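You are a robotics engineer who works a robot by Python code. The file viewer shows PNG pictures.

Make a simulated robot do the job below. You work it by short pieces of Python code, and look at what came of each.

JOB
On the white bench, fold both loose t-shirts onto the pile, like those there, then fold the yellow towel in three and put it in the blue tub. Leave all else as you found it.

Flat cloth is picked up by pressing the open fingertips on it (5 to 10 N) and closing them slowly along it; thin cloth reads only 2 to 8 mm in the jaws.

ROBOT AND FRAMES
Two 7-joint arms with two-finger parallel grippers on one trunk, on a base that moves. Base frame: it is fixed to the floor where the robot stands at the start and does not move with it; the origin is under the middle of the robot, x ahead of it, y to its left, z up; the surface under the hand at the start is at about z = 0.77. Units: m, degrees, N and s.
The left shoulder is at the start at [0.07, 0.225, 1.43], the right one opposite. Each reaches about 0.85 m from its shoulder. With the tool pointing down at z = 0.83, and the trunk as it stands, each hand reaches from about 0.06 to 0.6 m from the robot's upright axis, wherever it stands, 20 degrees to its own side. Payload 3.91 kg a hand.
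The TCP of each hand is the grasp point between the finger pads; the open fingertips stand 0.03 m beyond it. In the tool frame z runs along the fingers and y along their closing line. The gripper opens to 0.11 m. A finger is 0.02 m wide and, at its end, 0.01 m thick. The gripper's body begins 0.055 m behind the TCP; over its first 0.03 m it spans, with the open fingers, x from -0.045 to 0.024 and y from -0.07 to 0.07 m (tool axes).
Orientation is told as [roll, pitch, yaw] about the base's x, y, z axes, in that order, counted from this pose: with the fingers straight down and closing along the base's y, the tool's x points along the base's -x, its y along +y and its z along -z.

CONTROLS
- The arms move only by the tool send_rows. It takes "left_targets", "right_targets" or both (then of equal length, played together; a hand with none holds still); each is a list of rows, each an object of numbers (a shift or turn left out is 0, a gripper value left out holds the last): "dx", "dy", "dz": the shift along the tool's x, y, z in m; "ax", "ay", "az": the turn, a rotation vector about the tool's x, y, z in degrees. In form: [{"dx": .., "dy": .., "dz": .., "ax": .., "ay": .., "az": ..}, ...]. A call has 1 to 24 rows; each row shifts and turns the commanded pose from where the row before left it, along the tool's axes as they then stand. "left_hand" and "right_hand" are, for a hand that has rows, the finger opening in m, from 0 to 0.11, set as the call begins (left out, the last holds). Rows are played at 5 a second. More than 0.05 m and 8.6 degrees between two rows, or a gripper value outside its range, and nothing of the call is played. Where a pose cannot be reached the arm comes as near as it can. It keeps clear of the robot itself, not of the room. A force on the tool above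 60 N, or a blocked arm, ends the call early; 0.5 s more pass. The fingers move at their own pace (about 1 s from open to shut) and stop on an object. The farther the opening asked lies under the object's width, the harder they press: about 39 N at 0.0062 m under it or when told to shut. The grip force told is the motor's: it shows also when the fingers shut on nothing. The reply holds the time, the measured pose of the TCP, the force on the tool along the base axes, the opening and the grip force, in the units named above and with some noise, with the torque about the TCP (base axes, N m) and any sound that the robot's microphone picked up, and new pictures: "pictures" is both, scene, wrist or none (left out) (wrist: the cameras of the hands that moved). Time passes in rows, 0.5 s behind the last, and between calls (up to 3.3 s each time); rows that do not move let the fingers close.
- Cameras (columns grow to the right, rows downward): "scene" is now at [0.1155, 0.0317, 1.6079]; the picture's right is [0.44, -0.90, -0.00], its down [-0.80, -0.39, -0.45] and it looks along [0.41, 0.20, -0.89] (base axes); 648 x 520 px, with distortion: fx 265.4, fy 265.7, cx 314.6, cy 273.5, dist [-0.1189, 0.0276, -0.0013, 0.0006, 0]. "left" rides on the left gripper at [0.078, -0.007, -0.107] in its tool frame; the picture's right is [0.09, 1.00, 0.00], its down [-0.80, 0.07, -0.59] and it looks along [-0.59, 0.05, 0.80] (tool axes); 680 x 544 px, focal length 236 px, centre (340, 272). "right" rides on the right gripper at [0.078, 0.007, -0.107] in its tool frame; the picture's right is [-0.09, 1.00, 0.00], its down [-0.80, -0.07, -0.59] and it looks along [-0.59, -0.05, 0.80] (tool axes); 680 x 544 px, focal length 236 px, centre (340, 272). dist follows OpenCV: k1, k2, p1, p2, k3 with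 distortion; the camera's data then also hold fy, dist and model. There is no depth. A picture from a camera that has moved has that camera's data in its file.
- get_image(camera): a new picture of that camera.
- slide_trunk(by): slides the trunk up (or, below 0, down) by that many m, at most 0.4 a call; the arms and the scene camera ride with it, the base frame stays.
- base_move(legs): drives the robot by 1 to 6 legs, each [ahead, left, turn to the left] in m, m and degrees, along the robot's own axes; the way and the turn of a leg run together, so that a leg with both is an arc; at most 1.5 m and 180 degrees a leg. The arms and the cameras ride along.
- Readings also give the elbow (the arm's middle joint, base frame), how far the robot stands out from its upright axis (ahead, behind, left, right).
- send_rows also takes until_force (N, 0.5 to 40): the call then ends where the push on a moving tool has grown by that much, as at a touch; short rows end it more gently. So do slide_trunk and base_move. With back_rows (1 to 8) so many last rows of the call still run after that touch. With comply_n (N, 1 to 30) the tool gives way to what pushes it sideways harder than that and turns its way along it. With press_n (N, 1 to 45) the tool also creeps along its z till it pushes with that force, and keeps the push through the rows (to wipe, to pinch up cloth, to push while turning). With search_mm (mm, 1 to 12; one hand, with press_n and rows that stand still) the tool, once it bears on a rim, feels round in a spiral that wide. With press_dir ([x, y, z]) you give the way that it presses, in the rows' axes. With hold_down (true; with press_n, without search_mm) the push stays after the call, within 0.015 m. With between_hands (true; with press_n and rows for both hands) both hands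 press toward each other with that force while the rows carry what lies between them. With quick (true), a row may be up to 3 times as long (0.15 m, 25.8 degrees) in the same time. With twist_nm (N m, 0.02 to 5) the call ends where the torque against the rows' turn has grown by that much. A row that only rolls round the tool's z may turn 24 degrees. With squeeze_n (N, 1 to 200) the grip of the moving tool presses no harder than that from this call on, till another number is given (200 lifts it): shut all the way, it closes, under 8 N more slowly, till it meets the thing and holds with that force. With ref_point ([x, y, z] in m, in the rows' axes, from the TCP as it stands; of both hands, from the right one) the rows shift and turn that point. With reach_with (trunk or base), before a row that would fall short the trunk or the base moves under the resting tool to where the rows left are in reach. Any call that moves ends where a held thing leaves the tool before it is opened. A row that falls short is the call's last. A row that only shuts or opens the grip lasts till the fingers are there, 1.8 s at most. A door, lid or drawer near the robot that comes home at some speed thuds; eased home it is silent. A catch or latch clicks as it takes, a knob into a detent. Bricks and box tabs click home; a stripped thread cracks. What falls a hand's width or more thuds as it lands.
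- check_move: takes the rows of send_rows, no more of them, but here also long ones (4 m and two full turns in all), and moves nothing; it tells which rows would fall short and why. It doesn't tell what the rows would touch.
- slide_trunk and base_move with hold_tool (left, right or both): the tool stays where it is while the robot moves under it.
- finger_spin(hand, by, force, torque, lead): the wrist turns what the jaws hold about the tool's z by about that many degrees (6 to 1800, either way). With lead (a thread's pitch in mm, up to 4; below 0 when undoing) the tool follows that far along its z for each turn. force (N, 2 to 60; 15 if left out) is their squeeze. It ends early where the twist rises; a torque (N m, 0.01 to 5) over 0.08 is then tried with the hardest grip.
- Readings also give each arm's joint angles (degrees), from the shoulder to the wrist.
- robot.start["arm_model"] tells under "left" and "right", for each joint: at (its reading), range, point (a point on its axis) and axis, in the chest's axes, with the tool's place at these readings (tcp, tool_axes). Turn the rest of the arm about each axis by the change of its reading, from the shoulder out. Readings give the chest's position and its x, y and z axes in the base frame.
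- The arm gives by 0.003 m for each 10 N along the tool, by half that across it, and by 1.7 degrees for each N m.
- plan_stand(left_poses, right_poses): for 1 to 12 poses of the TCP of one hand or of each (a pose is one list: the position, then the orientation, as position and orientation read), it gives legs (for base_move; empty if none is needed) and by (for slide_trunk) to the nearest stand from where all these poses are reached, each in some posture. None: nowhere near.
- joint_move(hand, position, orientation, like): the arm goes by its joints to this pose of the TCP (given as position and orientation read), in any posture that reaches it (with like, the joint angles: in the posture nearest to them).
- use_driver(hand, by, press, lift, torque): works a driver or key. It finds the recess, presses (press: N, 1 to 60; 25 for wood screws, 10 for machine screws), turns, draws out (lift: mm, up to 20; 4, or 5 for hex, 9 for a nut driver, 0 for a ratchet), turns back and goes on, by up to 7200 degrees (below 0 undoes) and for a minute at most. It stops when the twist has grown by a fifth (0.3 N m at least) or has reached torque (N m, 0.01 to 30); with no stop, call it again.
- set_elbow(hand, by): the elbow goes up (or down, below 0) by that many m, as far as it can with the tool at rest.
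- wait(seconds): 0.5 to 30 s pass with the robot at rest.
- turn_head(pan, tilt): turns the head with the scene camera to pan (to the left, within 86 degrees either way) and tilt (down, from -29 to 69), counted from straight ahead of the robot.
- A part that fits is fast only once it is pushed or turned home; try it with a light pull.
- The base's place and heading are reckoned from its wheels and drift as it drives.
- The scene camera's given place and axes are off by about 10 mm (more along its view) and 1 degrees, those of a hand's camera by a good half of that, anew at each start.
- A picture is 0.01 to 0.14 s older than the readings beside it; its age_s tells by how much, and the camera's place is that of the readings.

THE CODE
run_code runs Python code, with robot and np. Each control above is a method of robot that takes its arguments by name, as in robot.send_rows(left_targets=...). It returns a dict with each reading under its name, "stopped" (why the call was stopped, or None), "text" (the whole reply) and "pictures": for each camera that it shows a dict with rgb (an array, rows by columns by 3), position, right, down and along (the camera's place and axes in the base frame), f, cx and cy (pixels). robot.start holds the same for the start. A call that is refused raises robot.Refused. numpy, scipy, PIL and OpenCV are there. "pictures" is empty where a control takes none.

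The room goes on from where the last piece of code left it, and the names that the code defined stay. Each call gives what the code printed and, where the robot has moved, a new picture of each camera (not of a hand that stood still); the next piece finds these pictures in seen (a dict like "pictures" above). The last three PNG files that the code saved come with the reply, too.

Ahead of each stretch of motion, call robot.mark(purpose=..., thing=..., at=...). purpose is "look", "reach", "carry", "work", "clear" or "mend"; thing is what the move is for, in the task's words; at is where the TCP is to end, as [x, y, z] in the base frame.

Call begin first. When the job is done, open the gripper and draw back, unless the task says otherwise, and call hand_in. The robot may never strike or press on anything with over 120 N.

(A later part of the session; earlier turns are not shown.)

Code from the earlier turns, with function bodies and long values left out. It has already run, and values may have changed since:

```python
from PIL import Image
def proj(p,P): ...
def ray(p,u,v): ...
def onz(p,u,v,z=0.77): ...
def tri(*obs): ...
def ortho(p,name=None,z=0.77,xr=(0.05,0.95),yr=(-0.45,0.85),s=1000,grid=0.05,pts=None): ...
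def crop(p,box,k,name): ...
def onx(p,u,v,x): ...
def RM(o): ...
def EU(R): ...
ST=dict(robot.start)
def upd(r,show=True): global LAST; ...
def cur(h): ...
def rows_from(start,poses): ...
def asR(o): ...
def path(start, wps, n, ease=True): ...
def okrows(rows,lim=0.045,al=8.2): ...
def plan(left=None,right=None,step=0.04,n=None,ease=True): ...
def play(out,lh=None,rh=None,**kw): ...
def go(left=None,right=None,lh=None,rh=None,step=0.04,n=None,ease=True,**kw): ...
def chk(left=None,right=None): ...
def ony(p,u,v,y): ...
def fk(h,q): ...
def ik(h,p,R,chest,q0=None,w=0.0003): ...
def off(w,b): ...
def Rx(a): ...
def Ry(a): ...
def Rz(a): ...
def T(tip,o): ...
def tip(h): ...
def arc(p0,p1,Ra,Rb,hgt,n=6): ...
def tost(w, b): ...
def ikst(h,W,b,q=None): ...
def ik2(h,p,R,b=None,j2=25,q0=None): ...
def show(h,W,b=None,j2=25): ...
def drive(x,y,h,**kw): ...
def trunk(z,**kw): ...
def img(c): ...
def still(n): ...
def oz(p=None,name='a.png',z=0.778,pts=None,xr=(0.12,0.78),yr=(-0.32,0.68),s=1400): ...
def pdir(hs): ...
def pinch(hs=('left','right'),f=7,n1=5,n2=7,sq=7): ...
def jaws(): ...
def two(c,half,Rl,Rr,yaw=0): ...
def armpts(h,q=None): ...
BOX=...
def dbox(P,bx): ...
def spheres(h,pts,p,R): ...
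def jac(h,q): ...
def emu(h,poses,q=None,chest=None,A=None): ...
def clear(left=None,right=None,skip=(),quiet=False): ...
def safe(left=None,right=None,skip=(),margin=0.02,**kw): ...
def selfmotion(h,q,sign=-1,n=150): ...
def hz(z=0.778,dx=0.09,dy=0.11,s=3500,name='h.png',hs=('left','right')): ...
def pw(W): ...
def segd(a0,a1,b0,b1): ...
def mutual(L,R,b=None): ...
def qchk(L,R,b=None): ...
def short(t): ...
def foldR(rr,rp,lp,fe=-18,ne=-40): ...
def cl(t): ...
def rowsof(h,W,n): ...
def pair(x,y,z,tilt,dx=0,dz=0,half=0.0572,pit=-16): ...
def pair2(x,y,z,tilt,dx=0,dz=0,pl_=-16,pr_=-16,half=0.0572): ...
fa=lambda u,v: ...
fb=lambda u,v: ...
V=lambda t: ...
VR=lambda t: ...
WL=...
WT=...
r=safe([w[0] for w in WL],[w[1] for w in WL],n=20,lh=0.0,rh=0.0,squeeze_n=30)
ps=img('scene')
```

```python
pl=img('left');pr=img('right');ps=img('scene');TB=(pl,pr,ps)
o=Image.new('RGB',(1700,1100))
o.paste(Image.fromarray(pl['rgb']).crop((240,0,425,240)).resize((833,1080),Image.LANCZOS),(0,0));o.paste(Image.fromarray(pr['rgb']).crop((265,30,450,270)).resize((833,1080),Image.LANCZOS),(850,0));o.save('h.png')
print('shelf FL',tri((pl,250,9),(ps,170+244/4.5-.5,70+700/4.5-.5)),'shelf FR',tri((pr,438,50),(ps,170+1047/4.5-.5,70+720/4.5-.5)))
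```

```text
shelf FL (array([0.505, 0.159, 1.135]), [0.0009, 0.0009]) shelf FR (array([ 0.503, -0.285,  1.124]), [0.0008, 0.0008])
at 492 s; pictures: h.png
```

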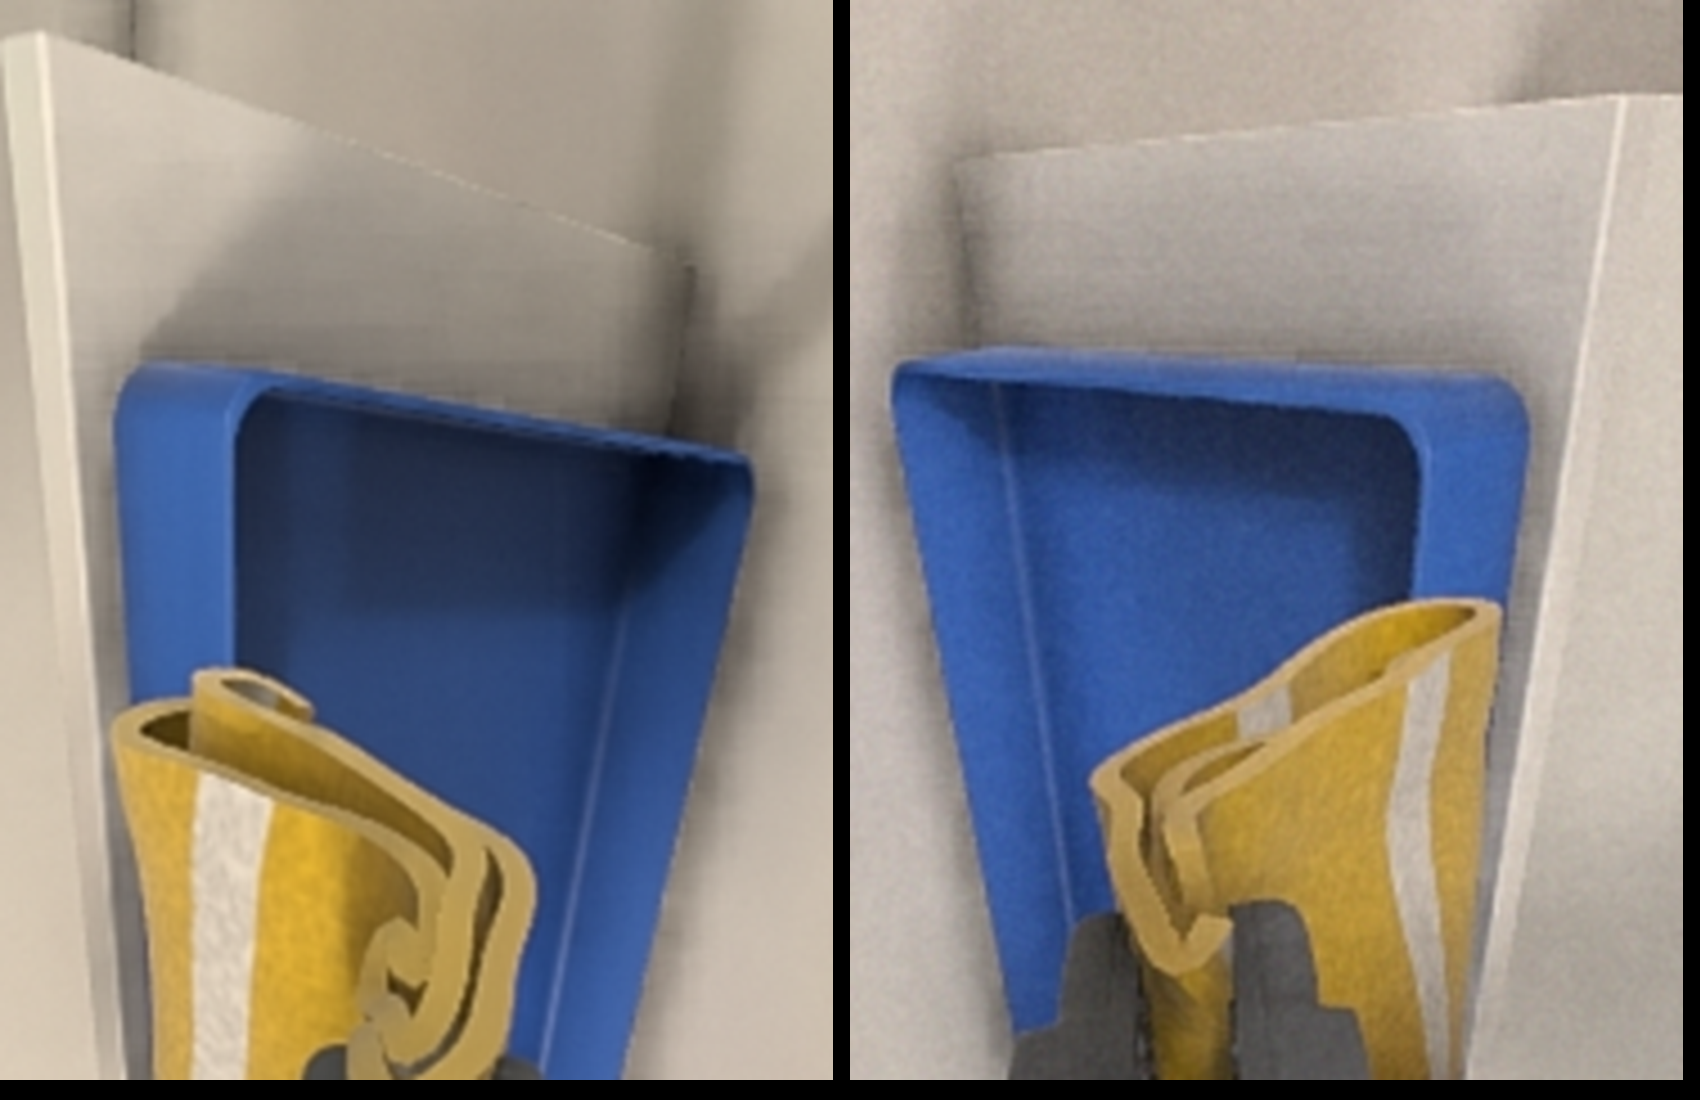

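```python
for z in(1.17,1.18):
    print(z,'FL',onz(pl,294,88.5,z),'BL',onz(pl,406.5,102,z),'FR',onz(pr,389.5,124,z),'BR',onz(pr,275,111.5,z),'back rim scene',onz(ps,320,154,z))
for z in(1.125,1.135):
    print(z,'floor back L',onz(pl,378,135,z),onz(pl,361,232,z),'R',onz(pr,298,118,z),onz(pr,313,232,z),'scene',onz(ps,320,167.6,z),'base FL',onz(pl,266,95,z),'base FR',onz(pr,415.5,124,z))
print('towel bottom L',ony(pl,266,161,0.062),'R',ony(pr,408,165,-0.215),ony(pr,408,165,-0.22))
print(onx(ps,320,212,0.47))
```

```text
1.17 FL [0.523 0.11  1.17 ] BL [0.716 0.106 1.17 ] FR [ 0.52  -0.233  1.17 ] BR [ 0.719 -0.243  1.17 ] back rim scene [ 0.745 -0.08   1.17 ]
1.18 FL [0.516 0.11  1.18 ] BL [0.7   0.106 1.18 ] FR [ 0.513 -0.235  1.18 ] BR [ 0.703 -0.244  1.18 ] back rim scene [ 0.73 -0.08  1.18]
1.125 floor back L [0.722 0.058 1.125] [ 0.718 -0.123  1.125] R [ 0.727 -0.229  1.125] [ 0.738 -0.018  1.125] scene [ 0.743 -0.081  1.125] base FL [0.52  0.101 1.125] base FR [ 0.517 -0.227  1.125]
1.135 floor back L [0.709 0.06  1.135] [ 0.705 -0.114  1.135] R [ 0.713 -0.231  1.135] [ 0.725 -0.028  1.135] scene [ 0.73  -0.081  1.135] base FL [0.514 0.102 1.135] base FR [ 0.512 -0.229  1.135]
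towel bottom L [0.465 0.062 1.211] R [ 0.464 -0.215  1.223] [ 0.455 -0.22   1.239]
[ 0.47  -0.078  1.213]
at 492 s; pictures: none, as the robot has not moved
```

```python
BOX['tub']=([0.512,-0.245,1.13],[0.745,0.113,1.175]);BOX['wall']=([0.75,-2,0],[1,2,3]);BOX['brR']=([0.62,0.18,1.16],[0.8,0.225,1.25])
yb=-0.066
WT=[pair2(x,yb,z,t,0.002,0,-2,-2,0.1115) for x,z,t in[(0.56,1.305,-44),(0.655,1.28,-41),(0.692,1.238,-38),(0.672,1.207,-35),(0.632,1.177,-28),(0.603,1.157,-20),(0.596,1.15,-16)]]
Lw=[w[0] for w in WT];Rw=[w[1] for w in WT]
print(robot.check_move(left_targets=rowsof('left',Lw,22),right_targets=rowsof('right',Rw,22))['text']);print(clear(Lw,Rw))
```

```text
every row is in reach
 clear left {'tub': (0.033, 'body', 29), 'brR': (0.059, 'cam', 22), 'wall': (0.05, 'body', 18)} q end [ 40.  -7.  -7.  75.  -7. -99. -74.]
 clear right {'tub': (0.033, 'body', 28), 'wall': (0.051, 'body', 18)} q end [  41.   -8.   -3.   74.  -25. -100.  -59.]
0.033
at 492 s; pictures: scene
```

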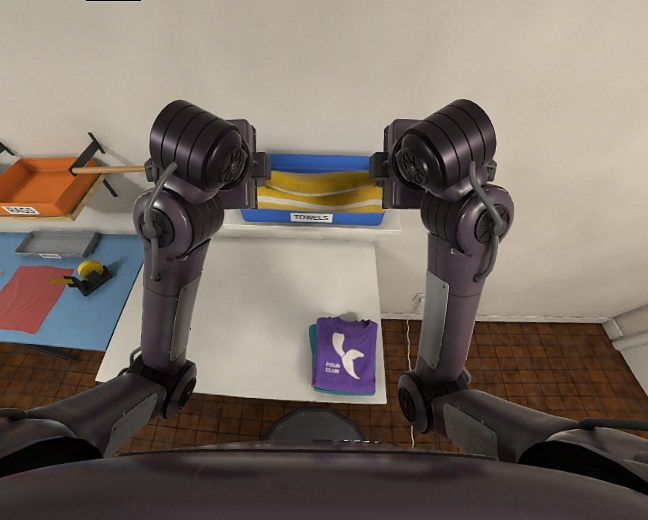

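```python
r=safe(Lw[:4],Rw[:4],n=14,lh=0.0,rh=0.0,squeeze_n=30)
def hh(box=(220,60,460,300),name='h.png'):
    o=Image.new('RGB',(1700,850))
    for i,h in enumerate(('left','right')):o.paste(Image.fromarray(img(h)['rgb']).crop(box).resize((850,850),Image.LANCZOS),(850*i,0))
    o.save(name)
hh()
```

```text
clear left {'tub': (0.057, 'body', 29), 'wall': (0.049, 'body', 26)} q end [ 45.  -3. -11.  73.  -6. -82. -73.]
 clear right {'tub': (0.057, 'body', 29), 'wall': (0.051, 'body', 26)} q end [ 46.  -1. -12.  72. -22. -82. -56.]
t=495.5 stop=None
  l p[0.655 0.048 1.232] o[ 35.  -2. -91.] F[ 2.6  1.  -0.3] gap 0.0097 gf 25
  r p[ 0.654 -0.176  1.232] o[-35.  -2.  91.] F[0.5 0.3 0.1] gap 0.0101 gf 32
  left joints allow a turn about the tool's z of: [240.0, -130.0] | right joints allow a turn about the tool's z of: [160.0, -240.0] | stops so far: 1
at 496 s; pictures: scene, right, left, h.png
```

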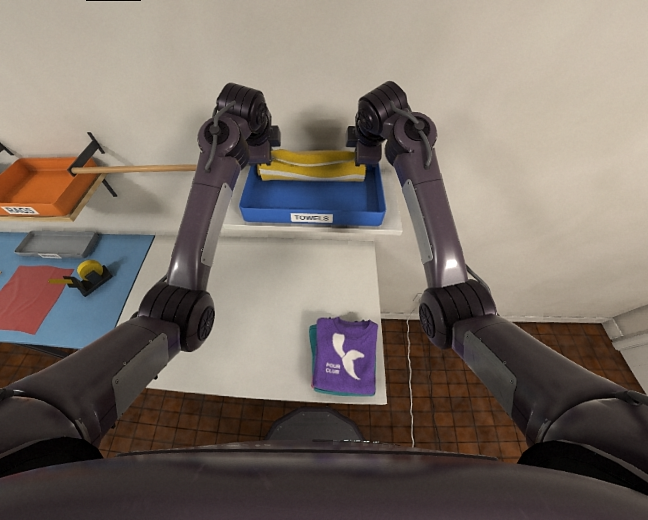

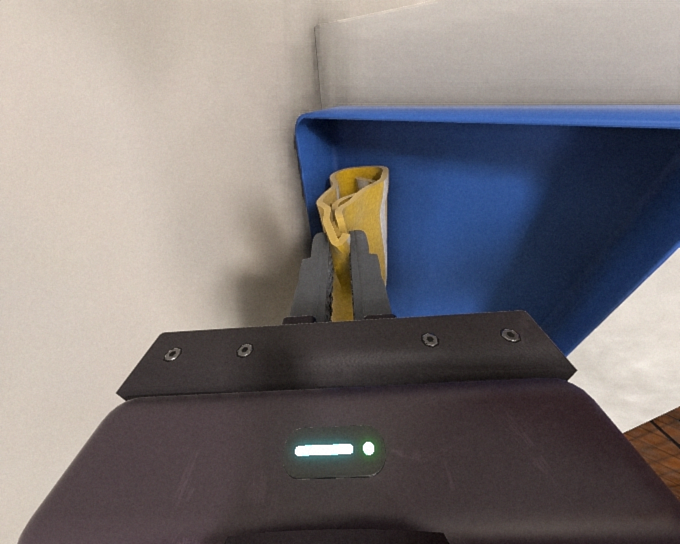

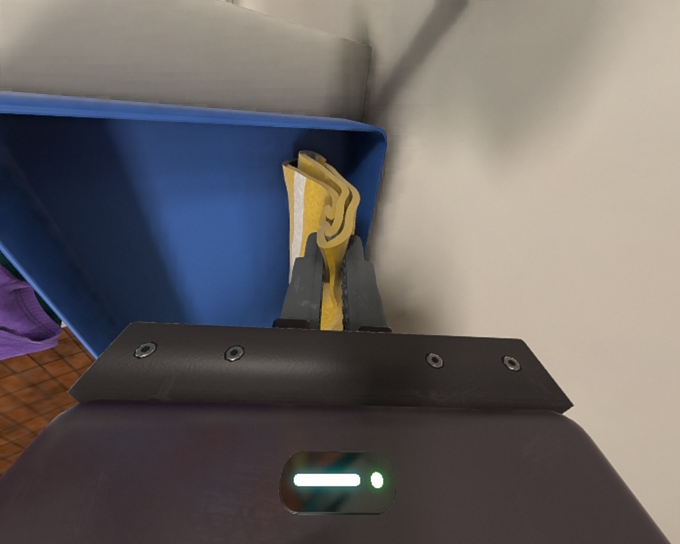

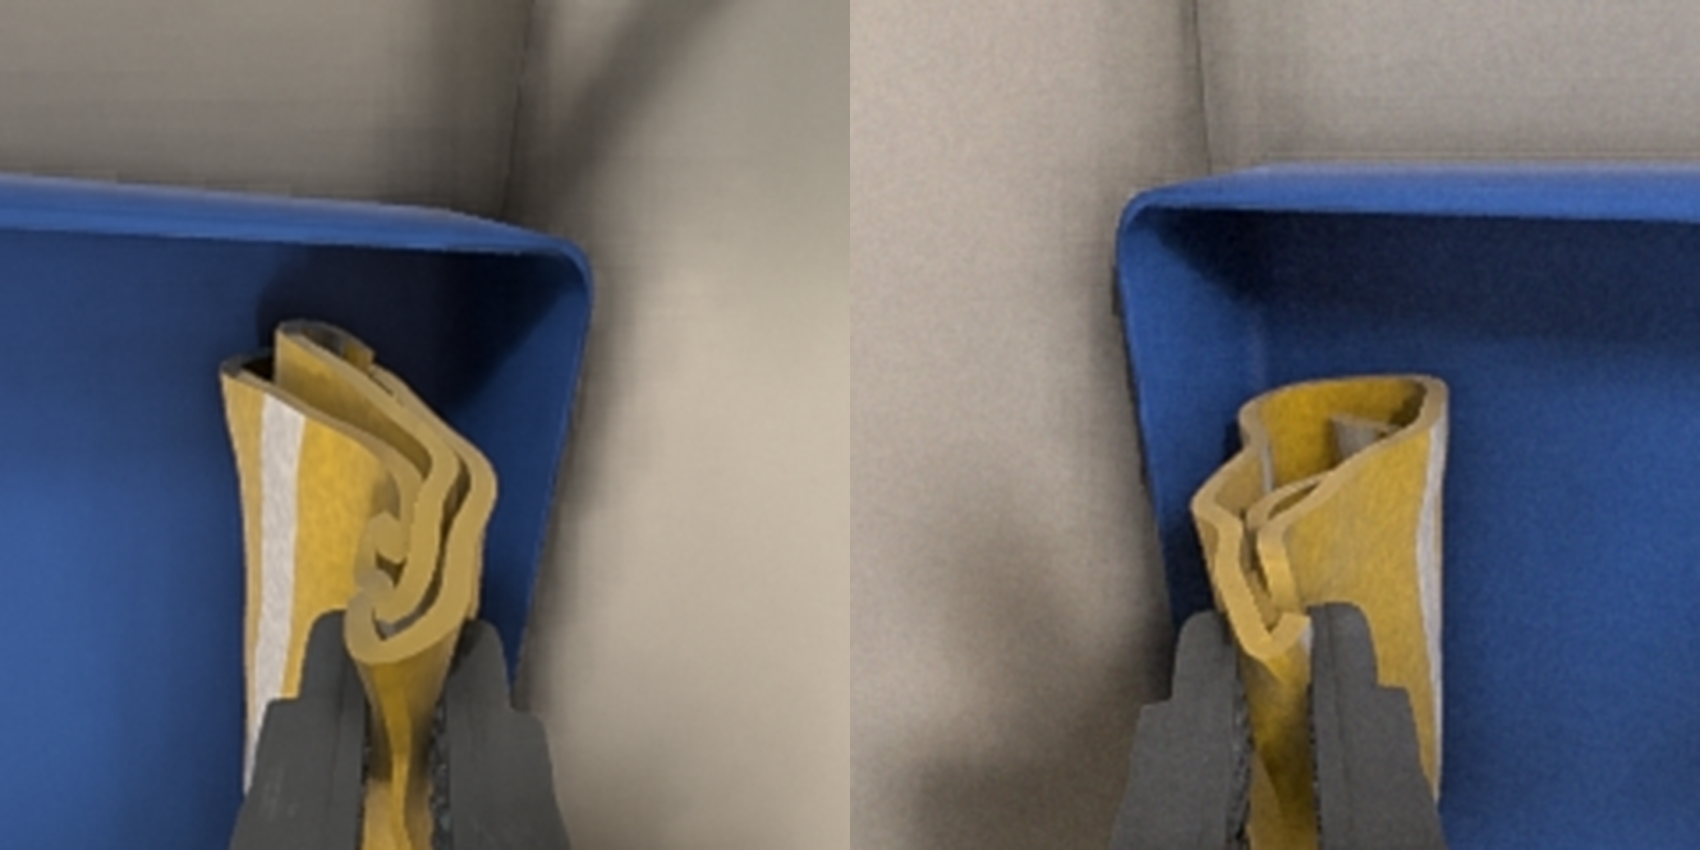

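```python
WT2=[pair2(x,yb,z,t,0.002,0,-2,-2,0.1115) for x,z,t in[(0.636,1.203,-31),(0.607,1.178,-24),(0.594,1.153,-16)]]
r=safe([w[0] for w in WT2],[w[1] for w in WT2],n=10,lh=0.0,rh=0.0,squeeze_n=30)
hh((200,60,500,360));ps=img('scene');crop(ps,(220,130,410,245),7,'s.png')
```

```text
clear left {'tub': (0.036, 'body', 29)} q end [  40.   -7.   -7.   76.   -9. -100.  -72.]
 clear right {'tub': (0.037, 'body', 29)} q end [  40.   -8.   -3.   75.  -25. -101.  -59.]
t=498.4 stop=None
  l p[0.586 0.046 1.182] o[ 16.  -2. -91.] F[-0.3 -3.1 -0.9] gap 0.0095 gf 25
  r p[ 0.585 -0.179  1.182] o[-16.  -2.  91.] F[1.  0.5 1.5] gap 0.0099 gf 31
  left joints allow a turn about the tool's z of: [160.0, -60.0] | right joints allow a turn about the tool's z of: [50.0, -160.0] | stops so far: 1
at 498 s; pictures: scene, right, left, h.png, s.png
```

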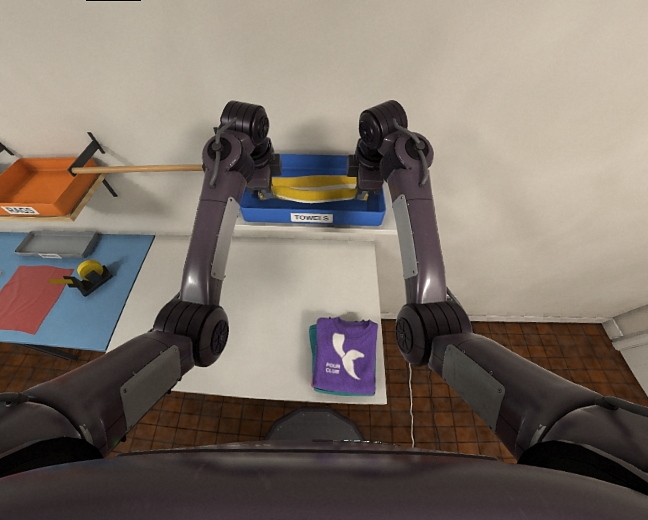

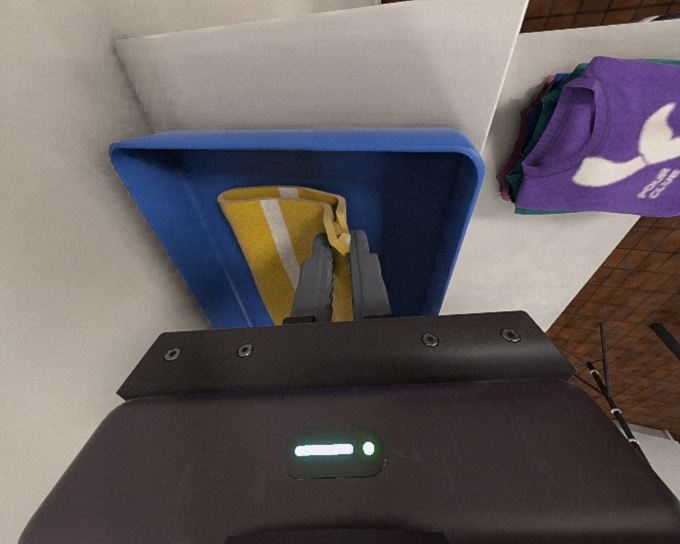

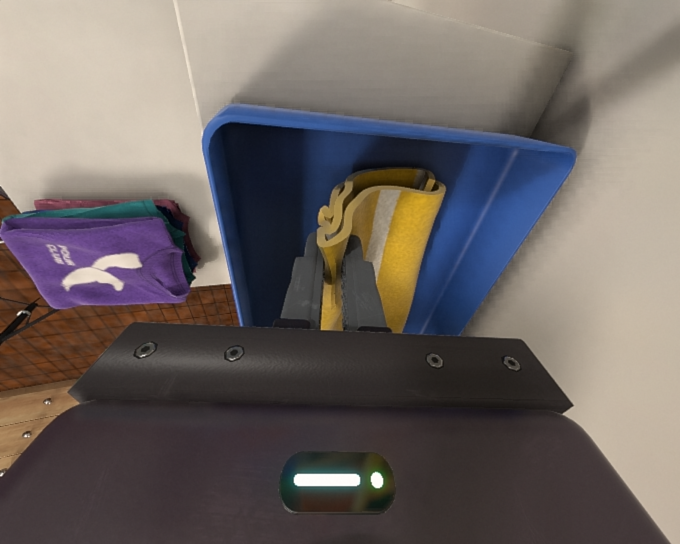

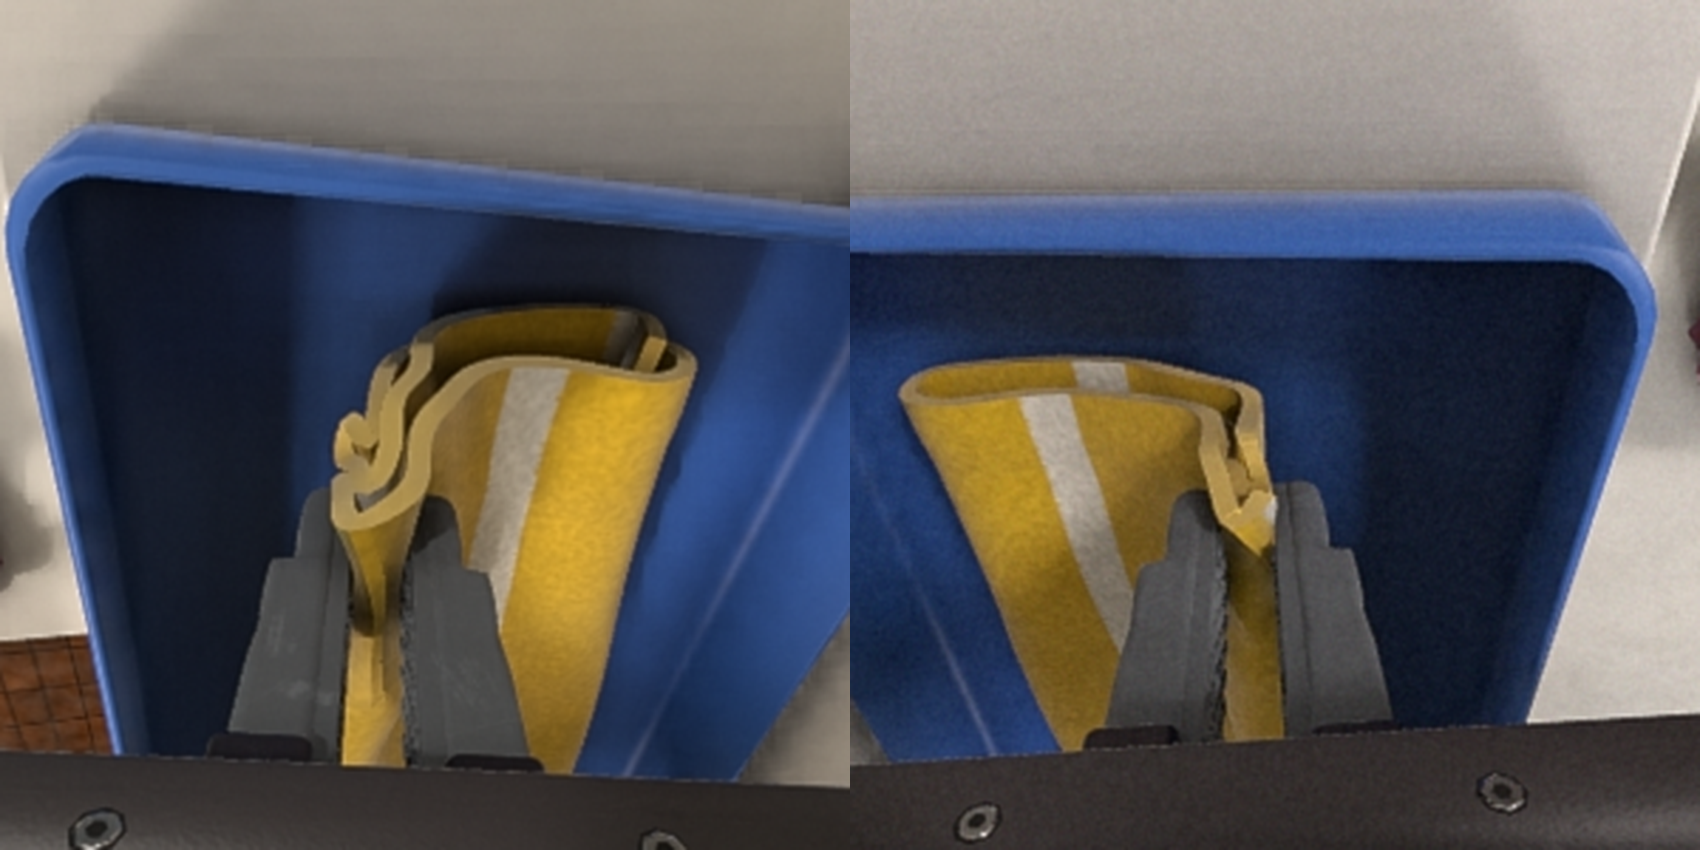

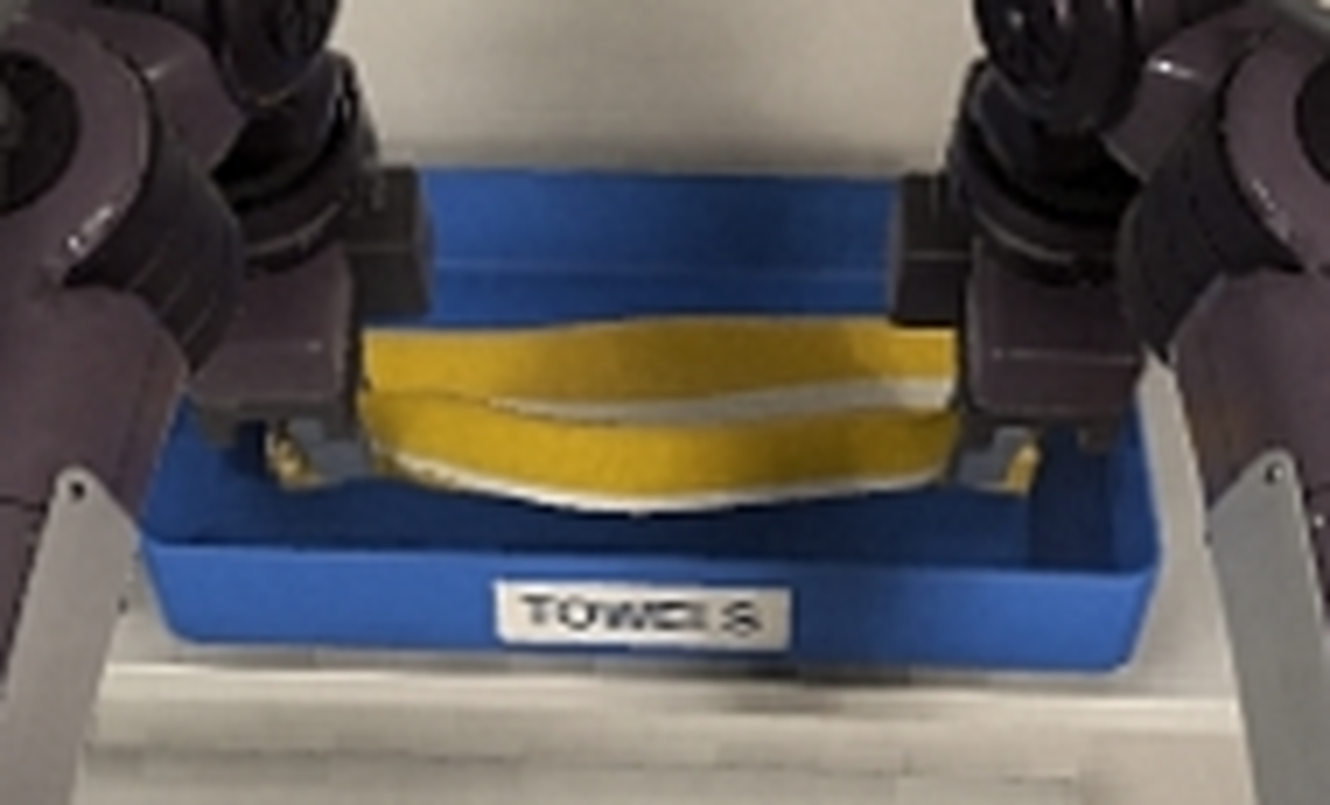

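```python
A_=pair2(0.585,yb,1.145,-21,0.002,0,-2,-2,0.1115)
r=safe([A_[0]],[A_[1]],n=4,lh=0.0,rh=0.0,squeeze_n=30,margin=0.015)
robot.mark(purpose='clear',thing='yellow towel in the blue tub',at=[0.54,-0.066,1.27])
upd(robot.send_rows(left_targets=still(2),right_targets=still(2),left_hand=0.042,right_hand=0.042))
hh((200,60,500,360));ps=img('scene');crop(ps,(220,130,410,245),7,'s.png')
```

```text
clear left {'tub': (0.028, 'body', 29)} q end [ 34.  -5.  -9.  83. -10. -96. -70.]
 clear right {'tub': (0.029, 'body', 26)} q end [ 35.  -6.  -5.  82. -27. -97. -57.]
t=500.8 stop=None
  l p[0.575 0.047 1.174] o[ 21.  -2. -91.] F[-0.3 -0.3  0. ] gap 0.0094 gf 25
  r p[ 0.573 -0.179  1.174] o[-21.  -2.  91.] F[0.4 1.  1.6] gap 0.0099 gf 31
  left joints allow a turn about the tool's z of: [160.0, -70.0] | right joints allow a turn about the tool's z of: [60.0, -160.0] | stops so far: 1
t=502.0 stop=None
  l p[0.575 0.047 1.174] o[ 21.  -2. -91.] F[-1.   0.7  0.1] gap 0.0424 gf 0
  r p[ 0.573 -0.179  1.173] o[-21.  -2.  91.] F[-0.6  0.5  1.5] gap 0.0419 gf 0
  left joints allow a turn about the tool's z of: [160.0, -70.0] | right joints allow a turn about the tool's z of: [60.0, -160.0] | stops so far: 1
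at 502 s; pictures: scene, right, left, h.png, s.png
```

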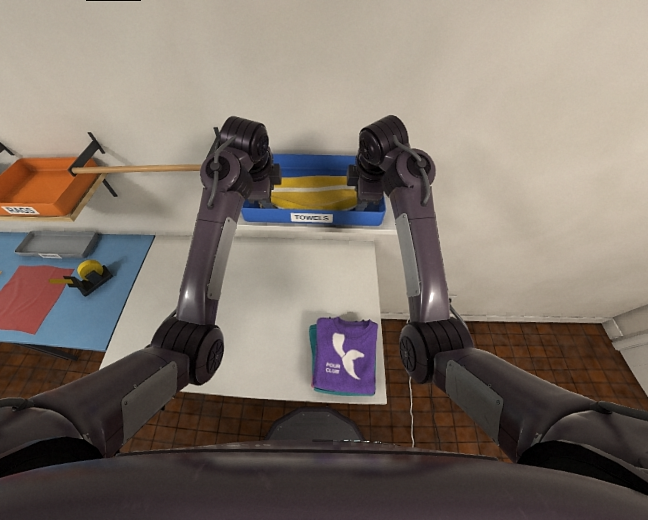

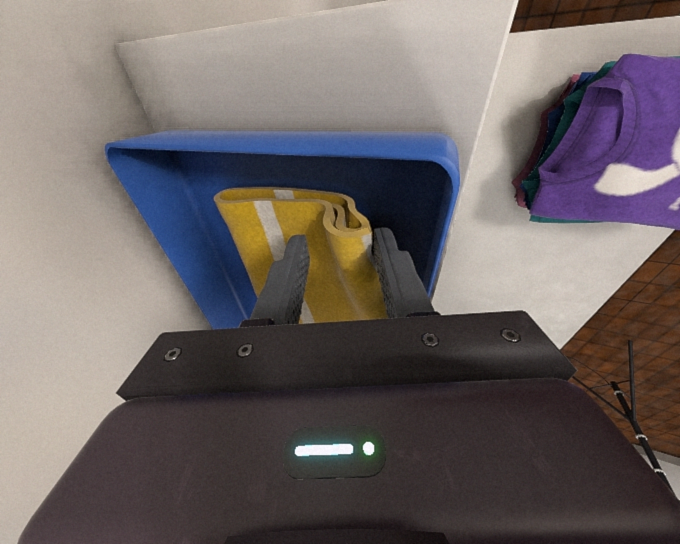

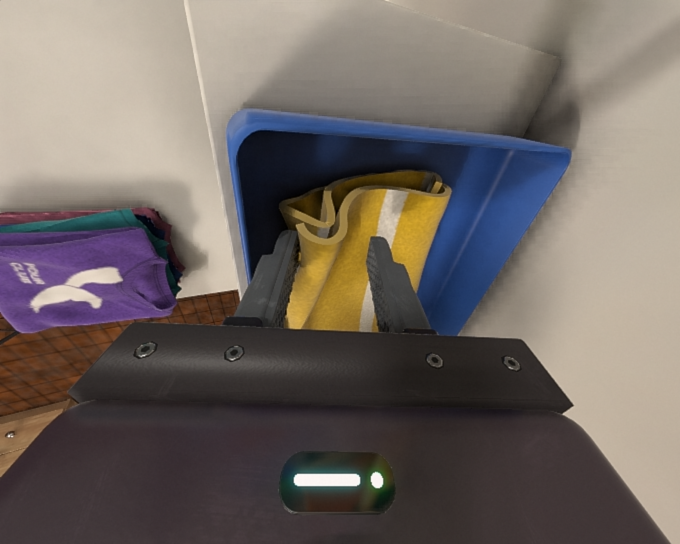

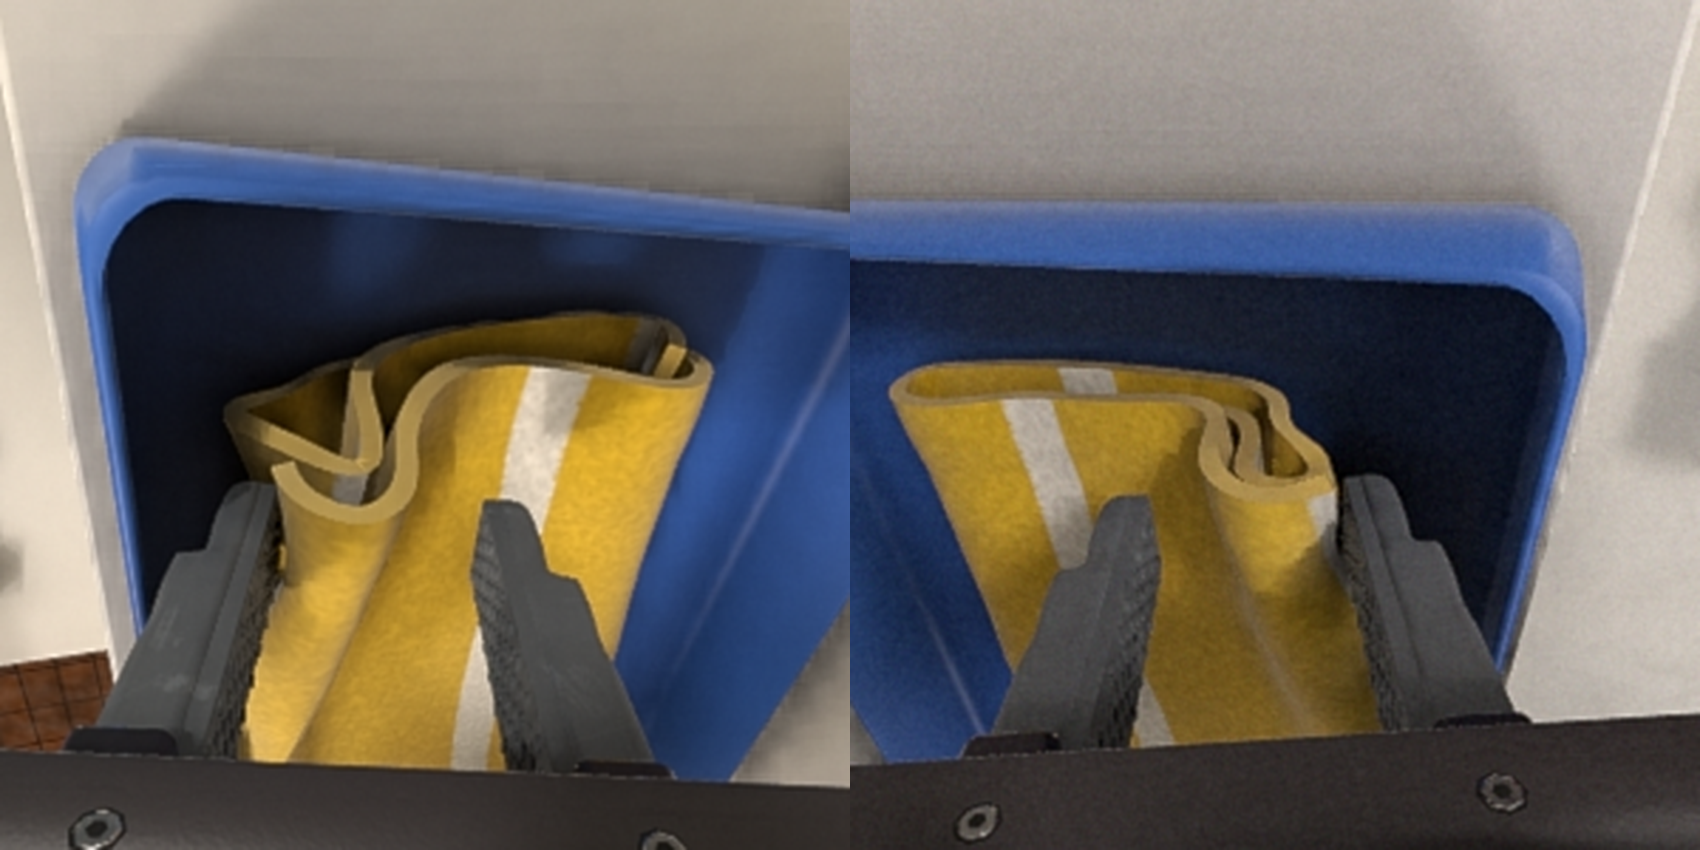

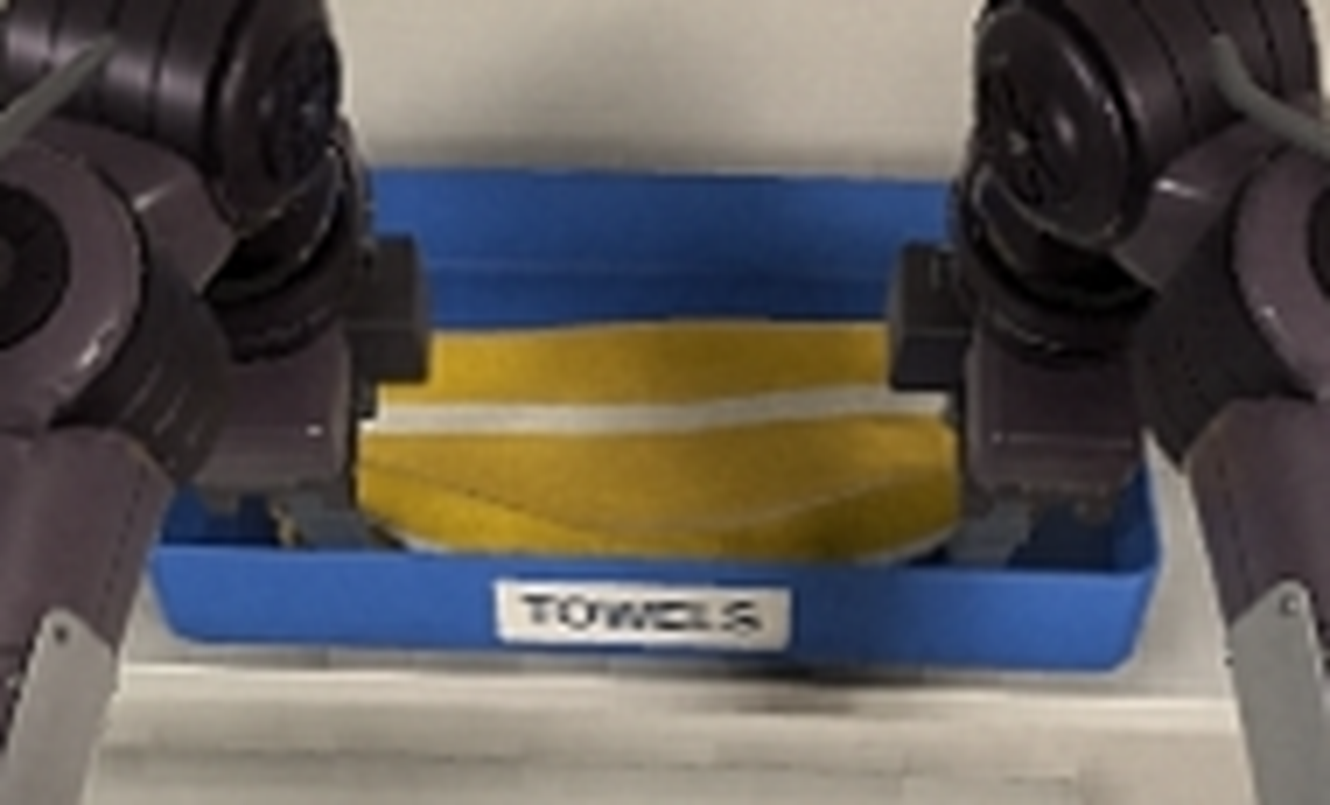

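```python
W=[pair2(x,yb+0.001,z,t,0.002,0,-2,-2,h_) for x,z,t,h_ in[(0.582,1.149,-19,0.128),(0.581,1.158,-19,0.144),(0.578,1.19,-23,0.147),(0.565,1.235,-32,0.147)]]
r=safe([w[0] for w in W],[w[1] for w in W],n=11,lh=0.042,rh=0.042,margin=0.015)
hh((190,60,510,380));ps=img('scene');crop(ps,(220,130,410,245),7,'s.png')
```

```text
clear left {'tub': (0.029, 'body', 0)} q end [  31.   -4.   -5.  101.  -13. -101.  -73.]
 clear right {'tub': (0.031, 'body', 0)} q end [  32.   -8.   -0.  101.  -30. -102.  -60.]
t=504.7 stop=None
  l p[0.55  0.083 1.26 ] o[ 32.  -2. -91.] F[ 0.8 -1.5 -0.8] gap 0.0424 gf 0
  r p[ 0.548 -0.213  1.261] o[-32.  -1.  91.] F[ 0.7  0.7 -0.5] gap 0.0419 gf 0
  left joints allow a turn about the tool's z of: [110.0, -50.0] | right joints allow a turn about the tool's z of: [40.0, -60.0] | stops so far: 1
at 505 s; pictures: scene, right, left, h.png, s.png
```

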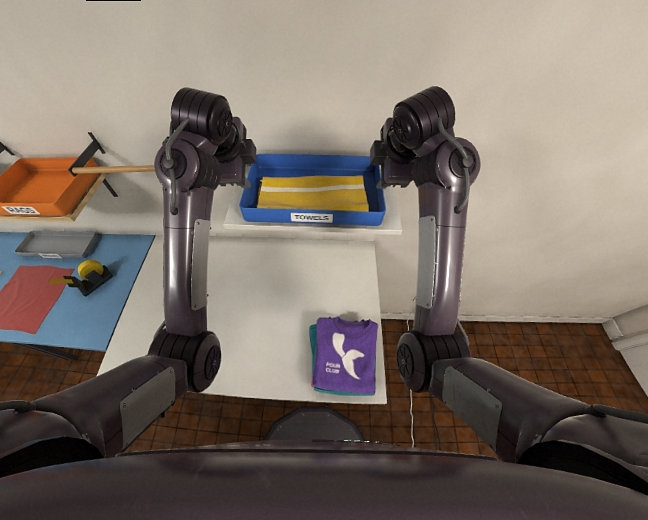

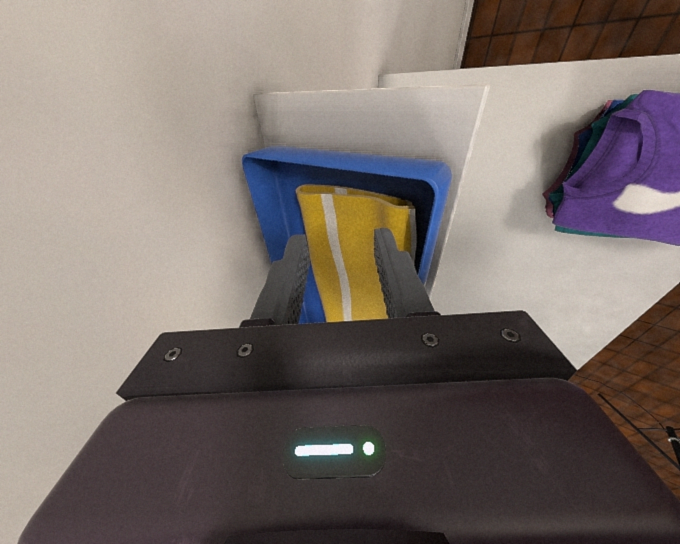

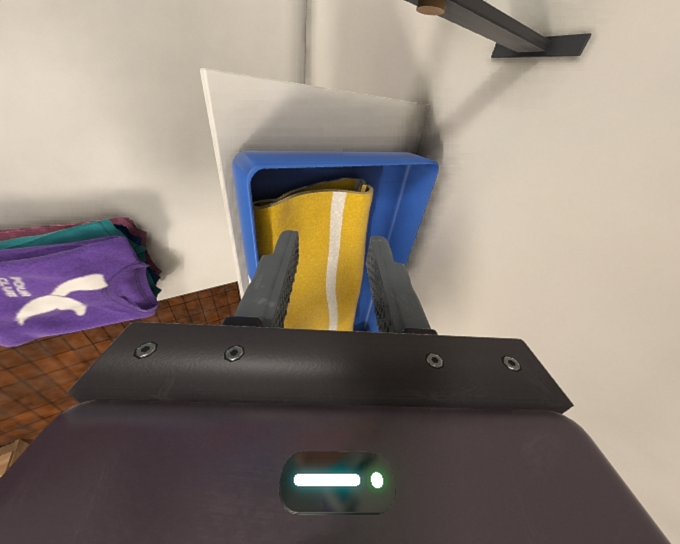

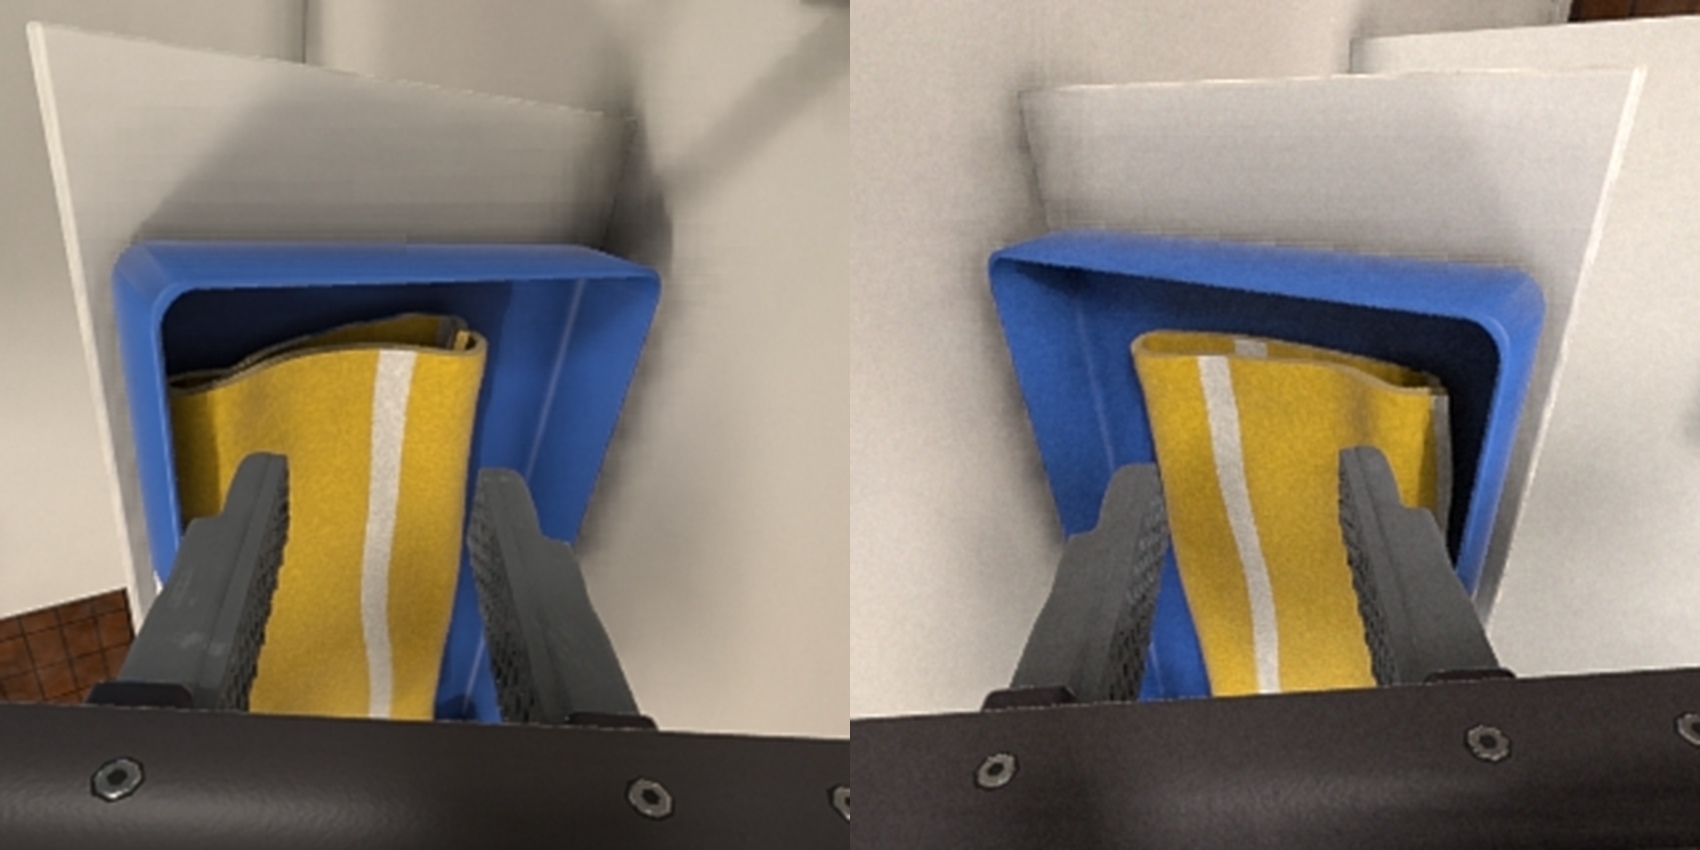

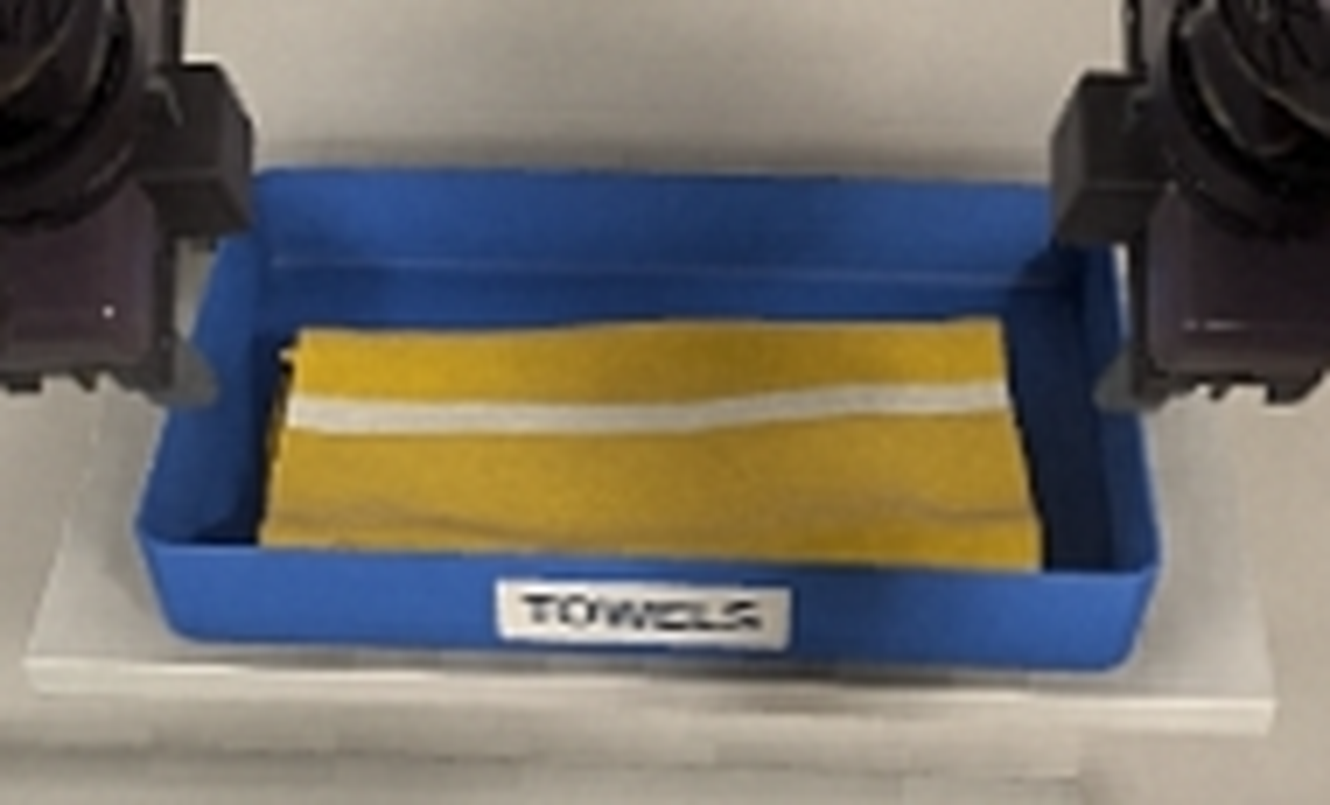

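```python
robot.mark(purpose='clear',thing='blue tub and white bench',at=[0.33,-0.066,1.26])
drive(-0.29,-0.064,0)
ps=img('scene');crop(ps,(0,60,520,400),2.9,'s.png')
pl=img('left');pr=img('right')
o=Image.new('RGB',(1360,544));o.paste(Image.fromarray(pl['rgb']),(0,0));o.paste(Image.fromarray(pr['rgb']),(680,0));o.save('h.png')
p0=robot.start['pictures']['scene'];crop(p0,(0,0,648,520),2.2,'s0.png')
```

```text
t=506.9 stop=None
  l p[0.336 0.077 1.261] o[ 32.  -2. -91.] F[ 0.3 -0.2 -0.8] gap 0.0424 gf 0
  r p[ 0.331 -0.218  1.261] o[-32.  -1.  91.] F[-0.1 -0.1  0.7] gap 0.0419 gf 0
  stops so far: 1
  base [-0.2857, -0.0724, -0.1] chest [-0.2797, -0.0688, 1.4403]
at 507 s; pictures: scene, right, left, s.png, h.png, s0.png
```

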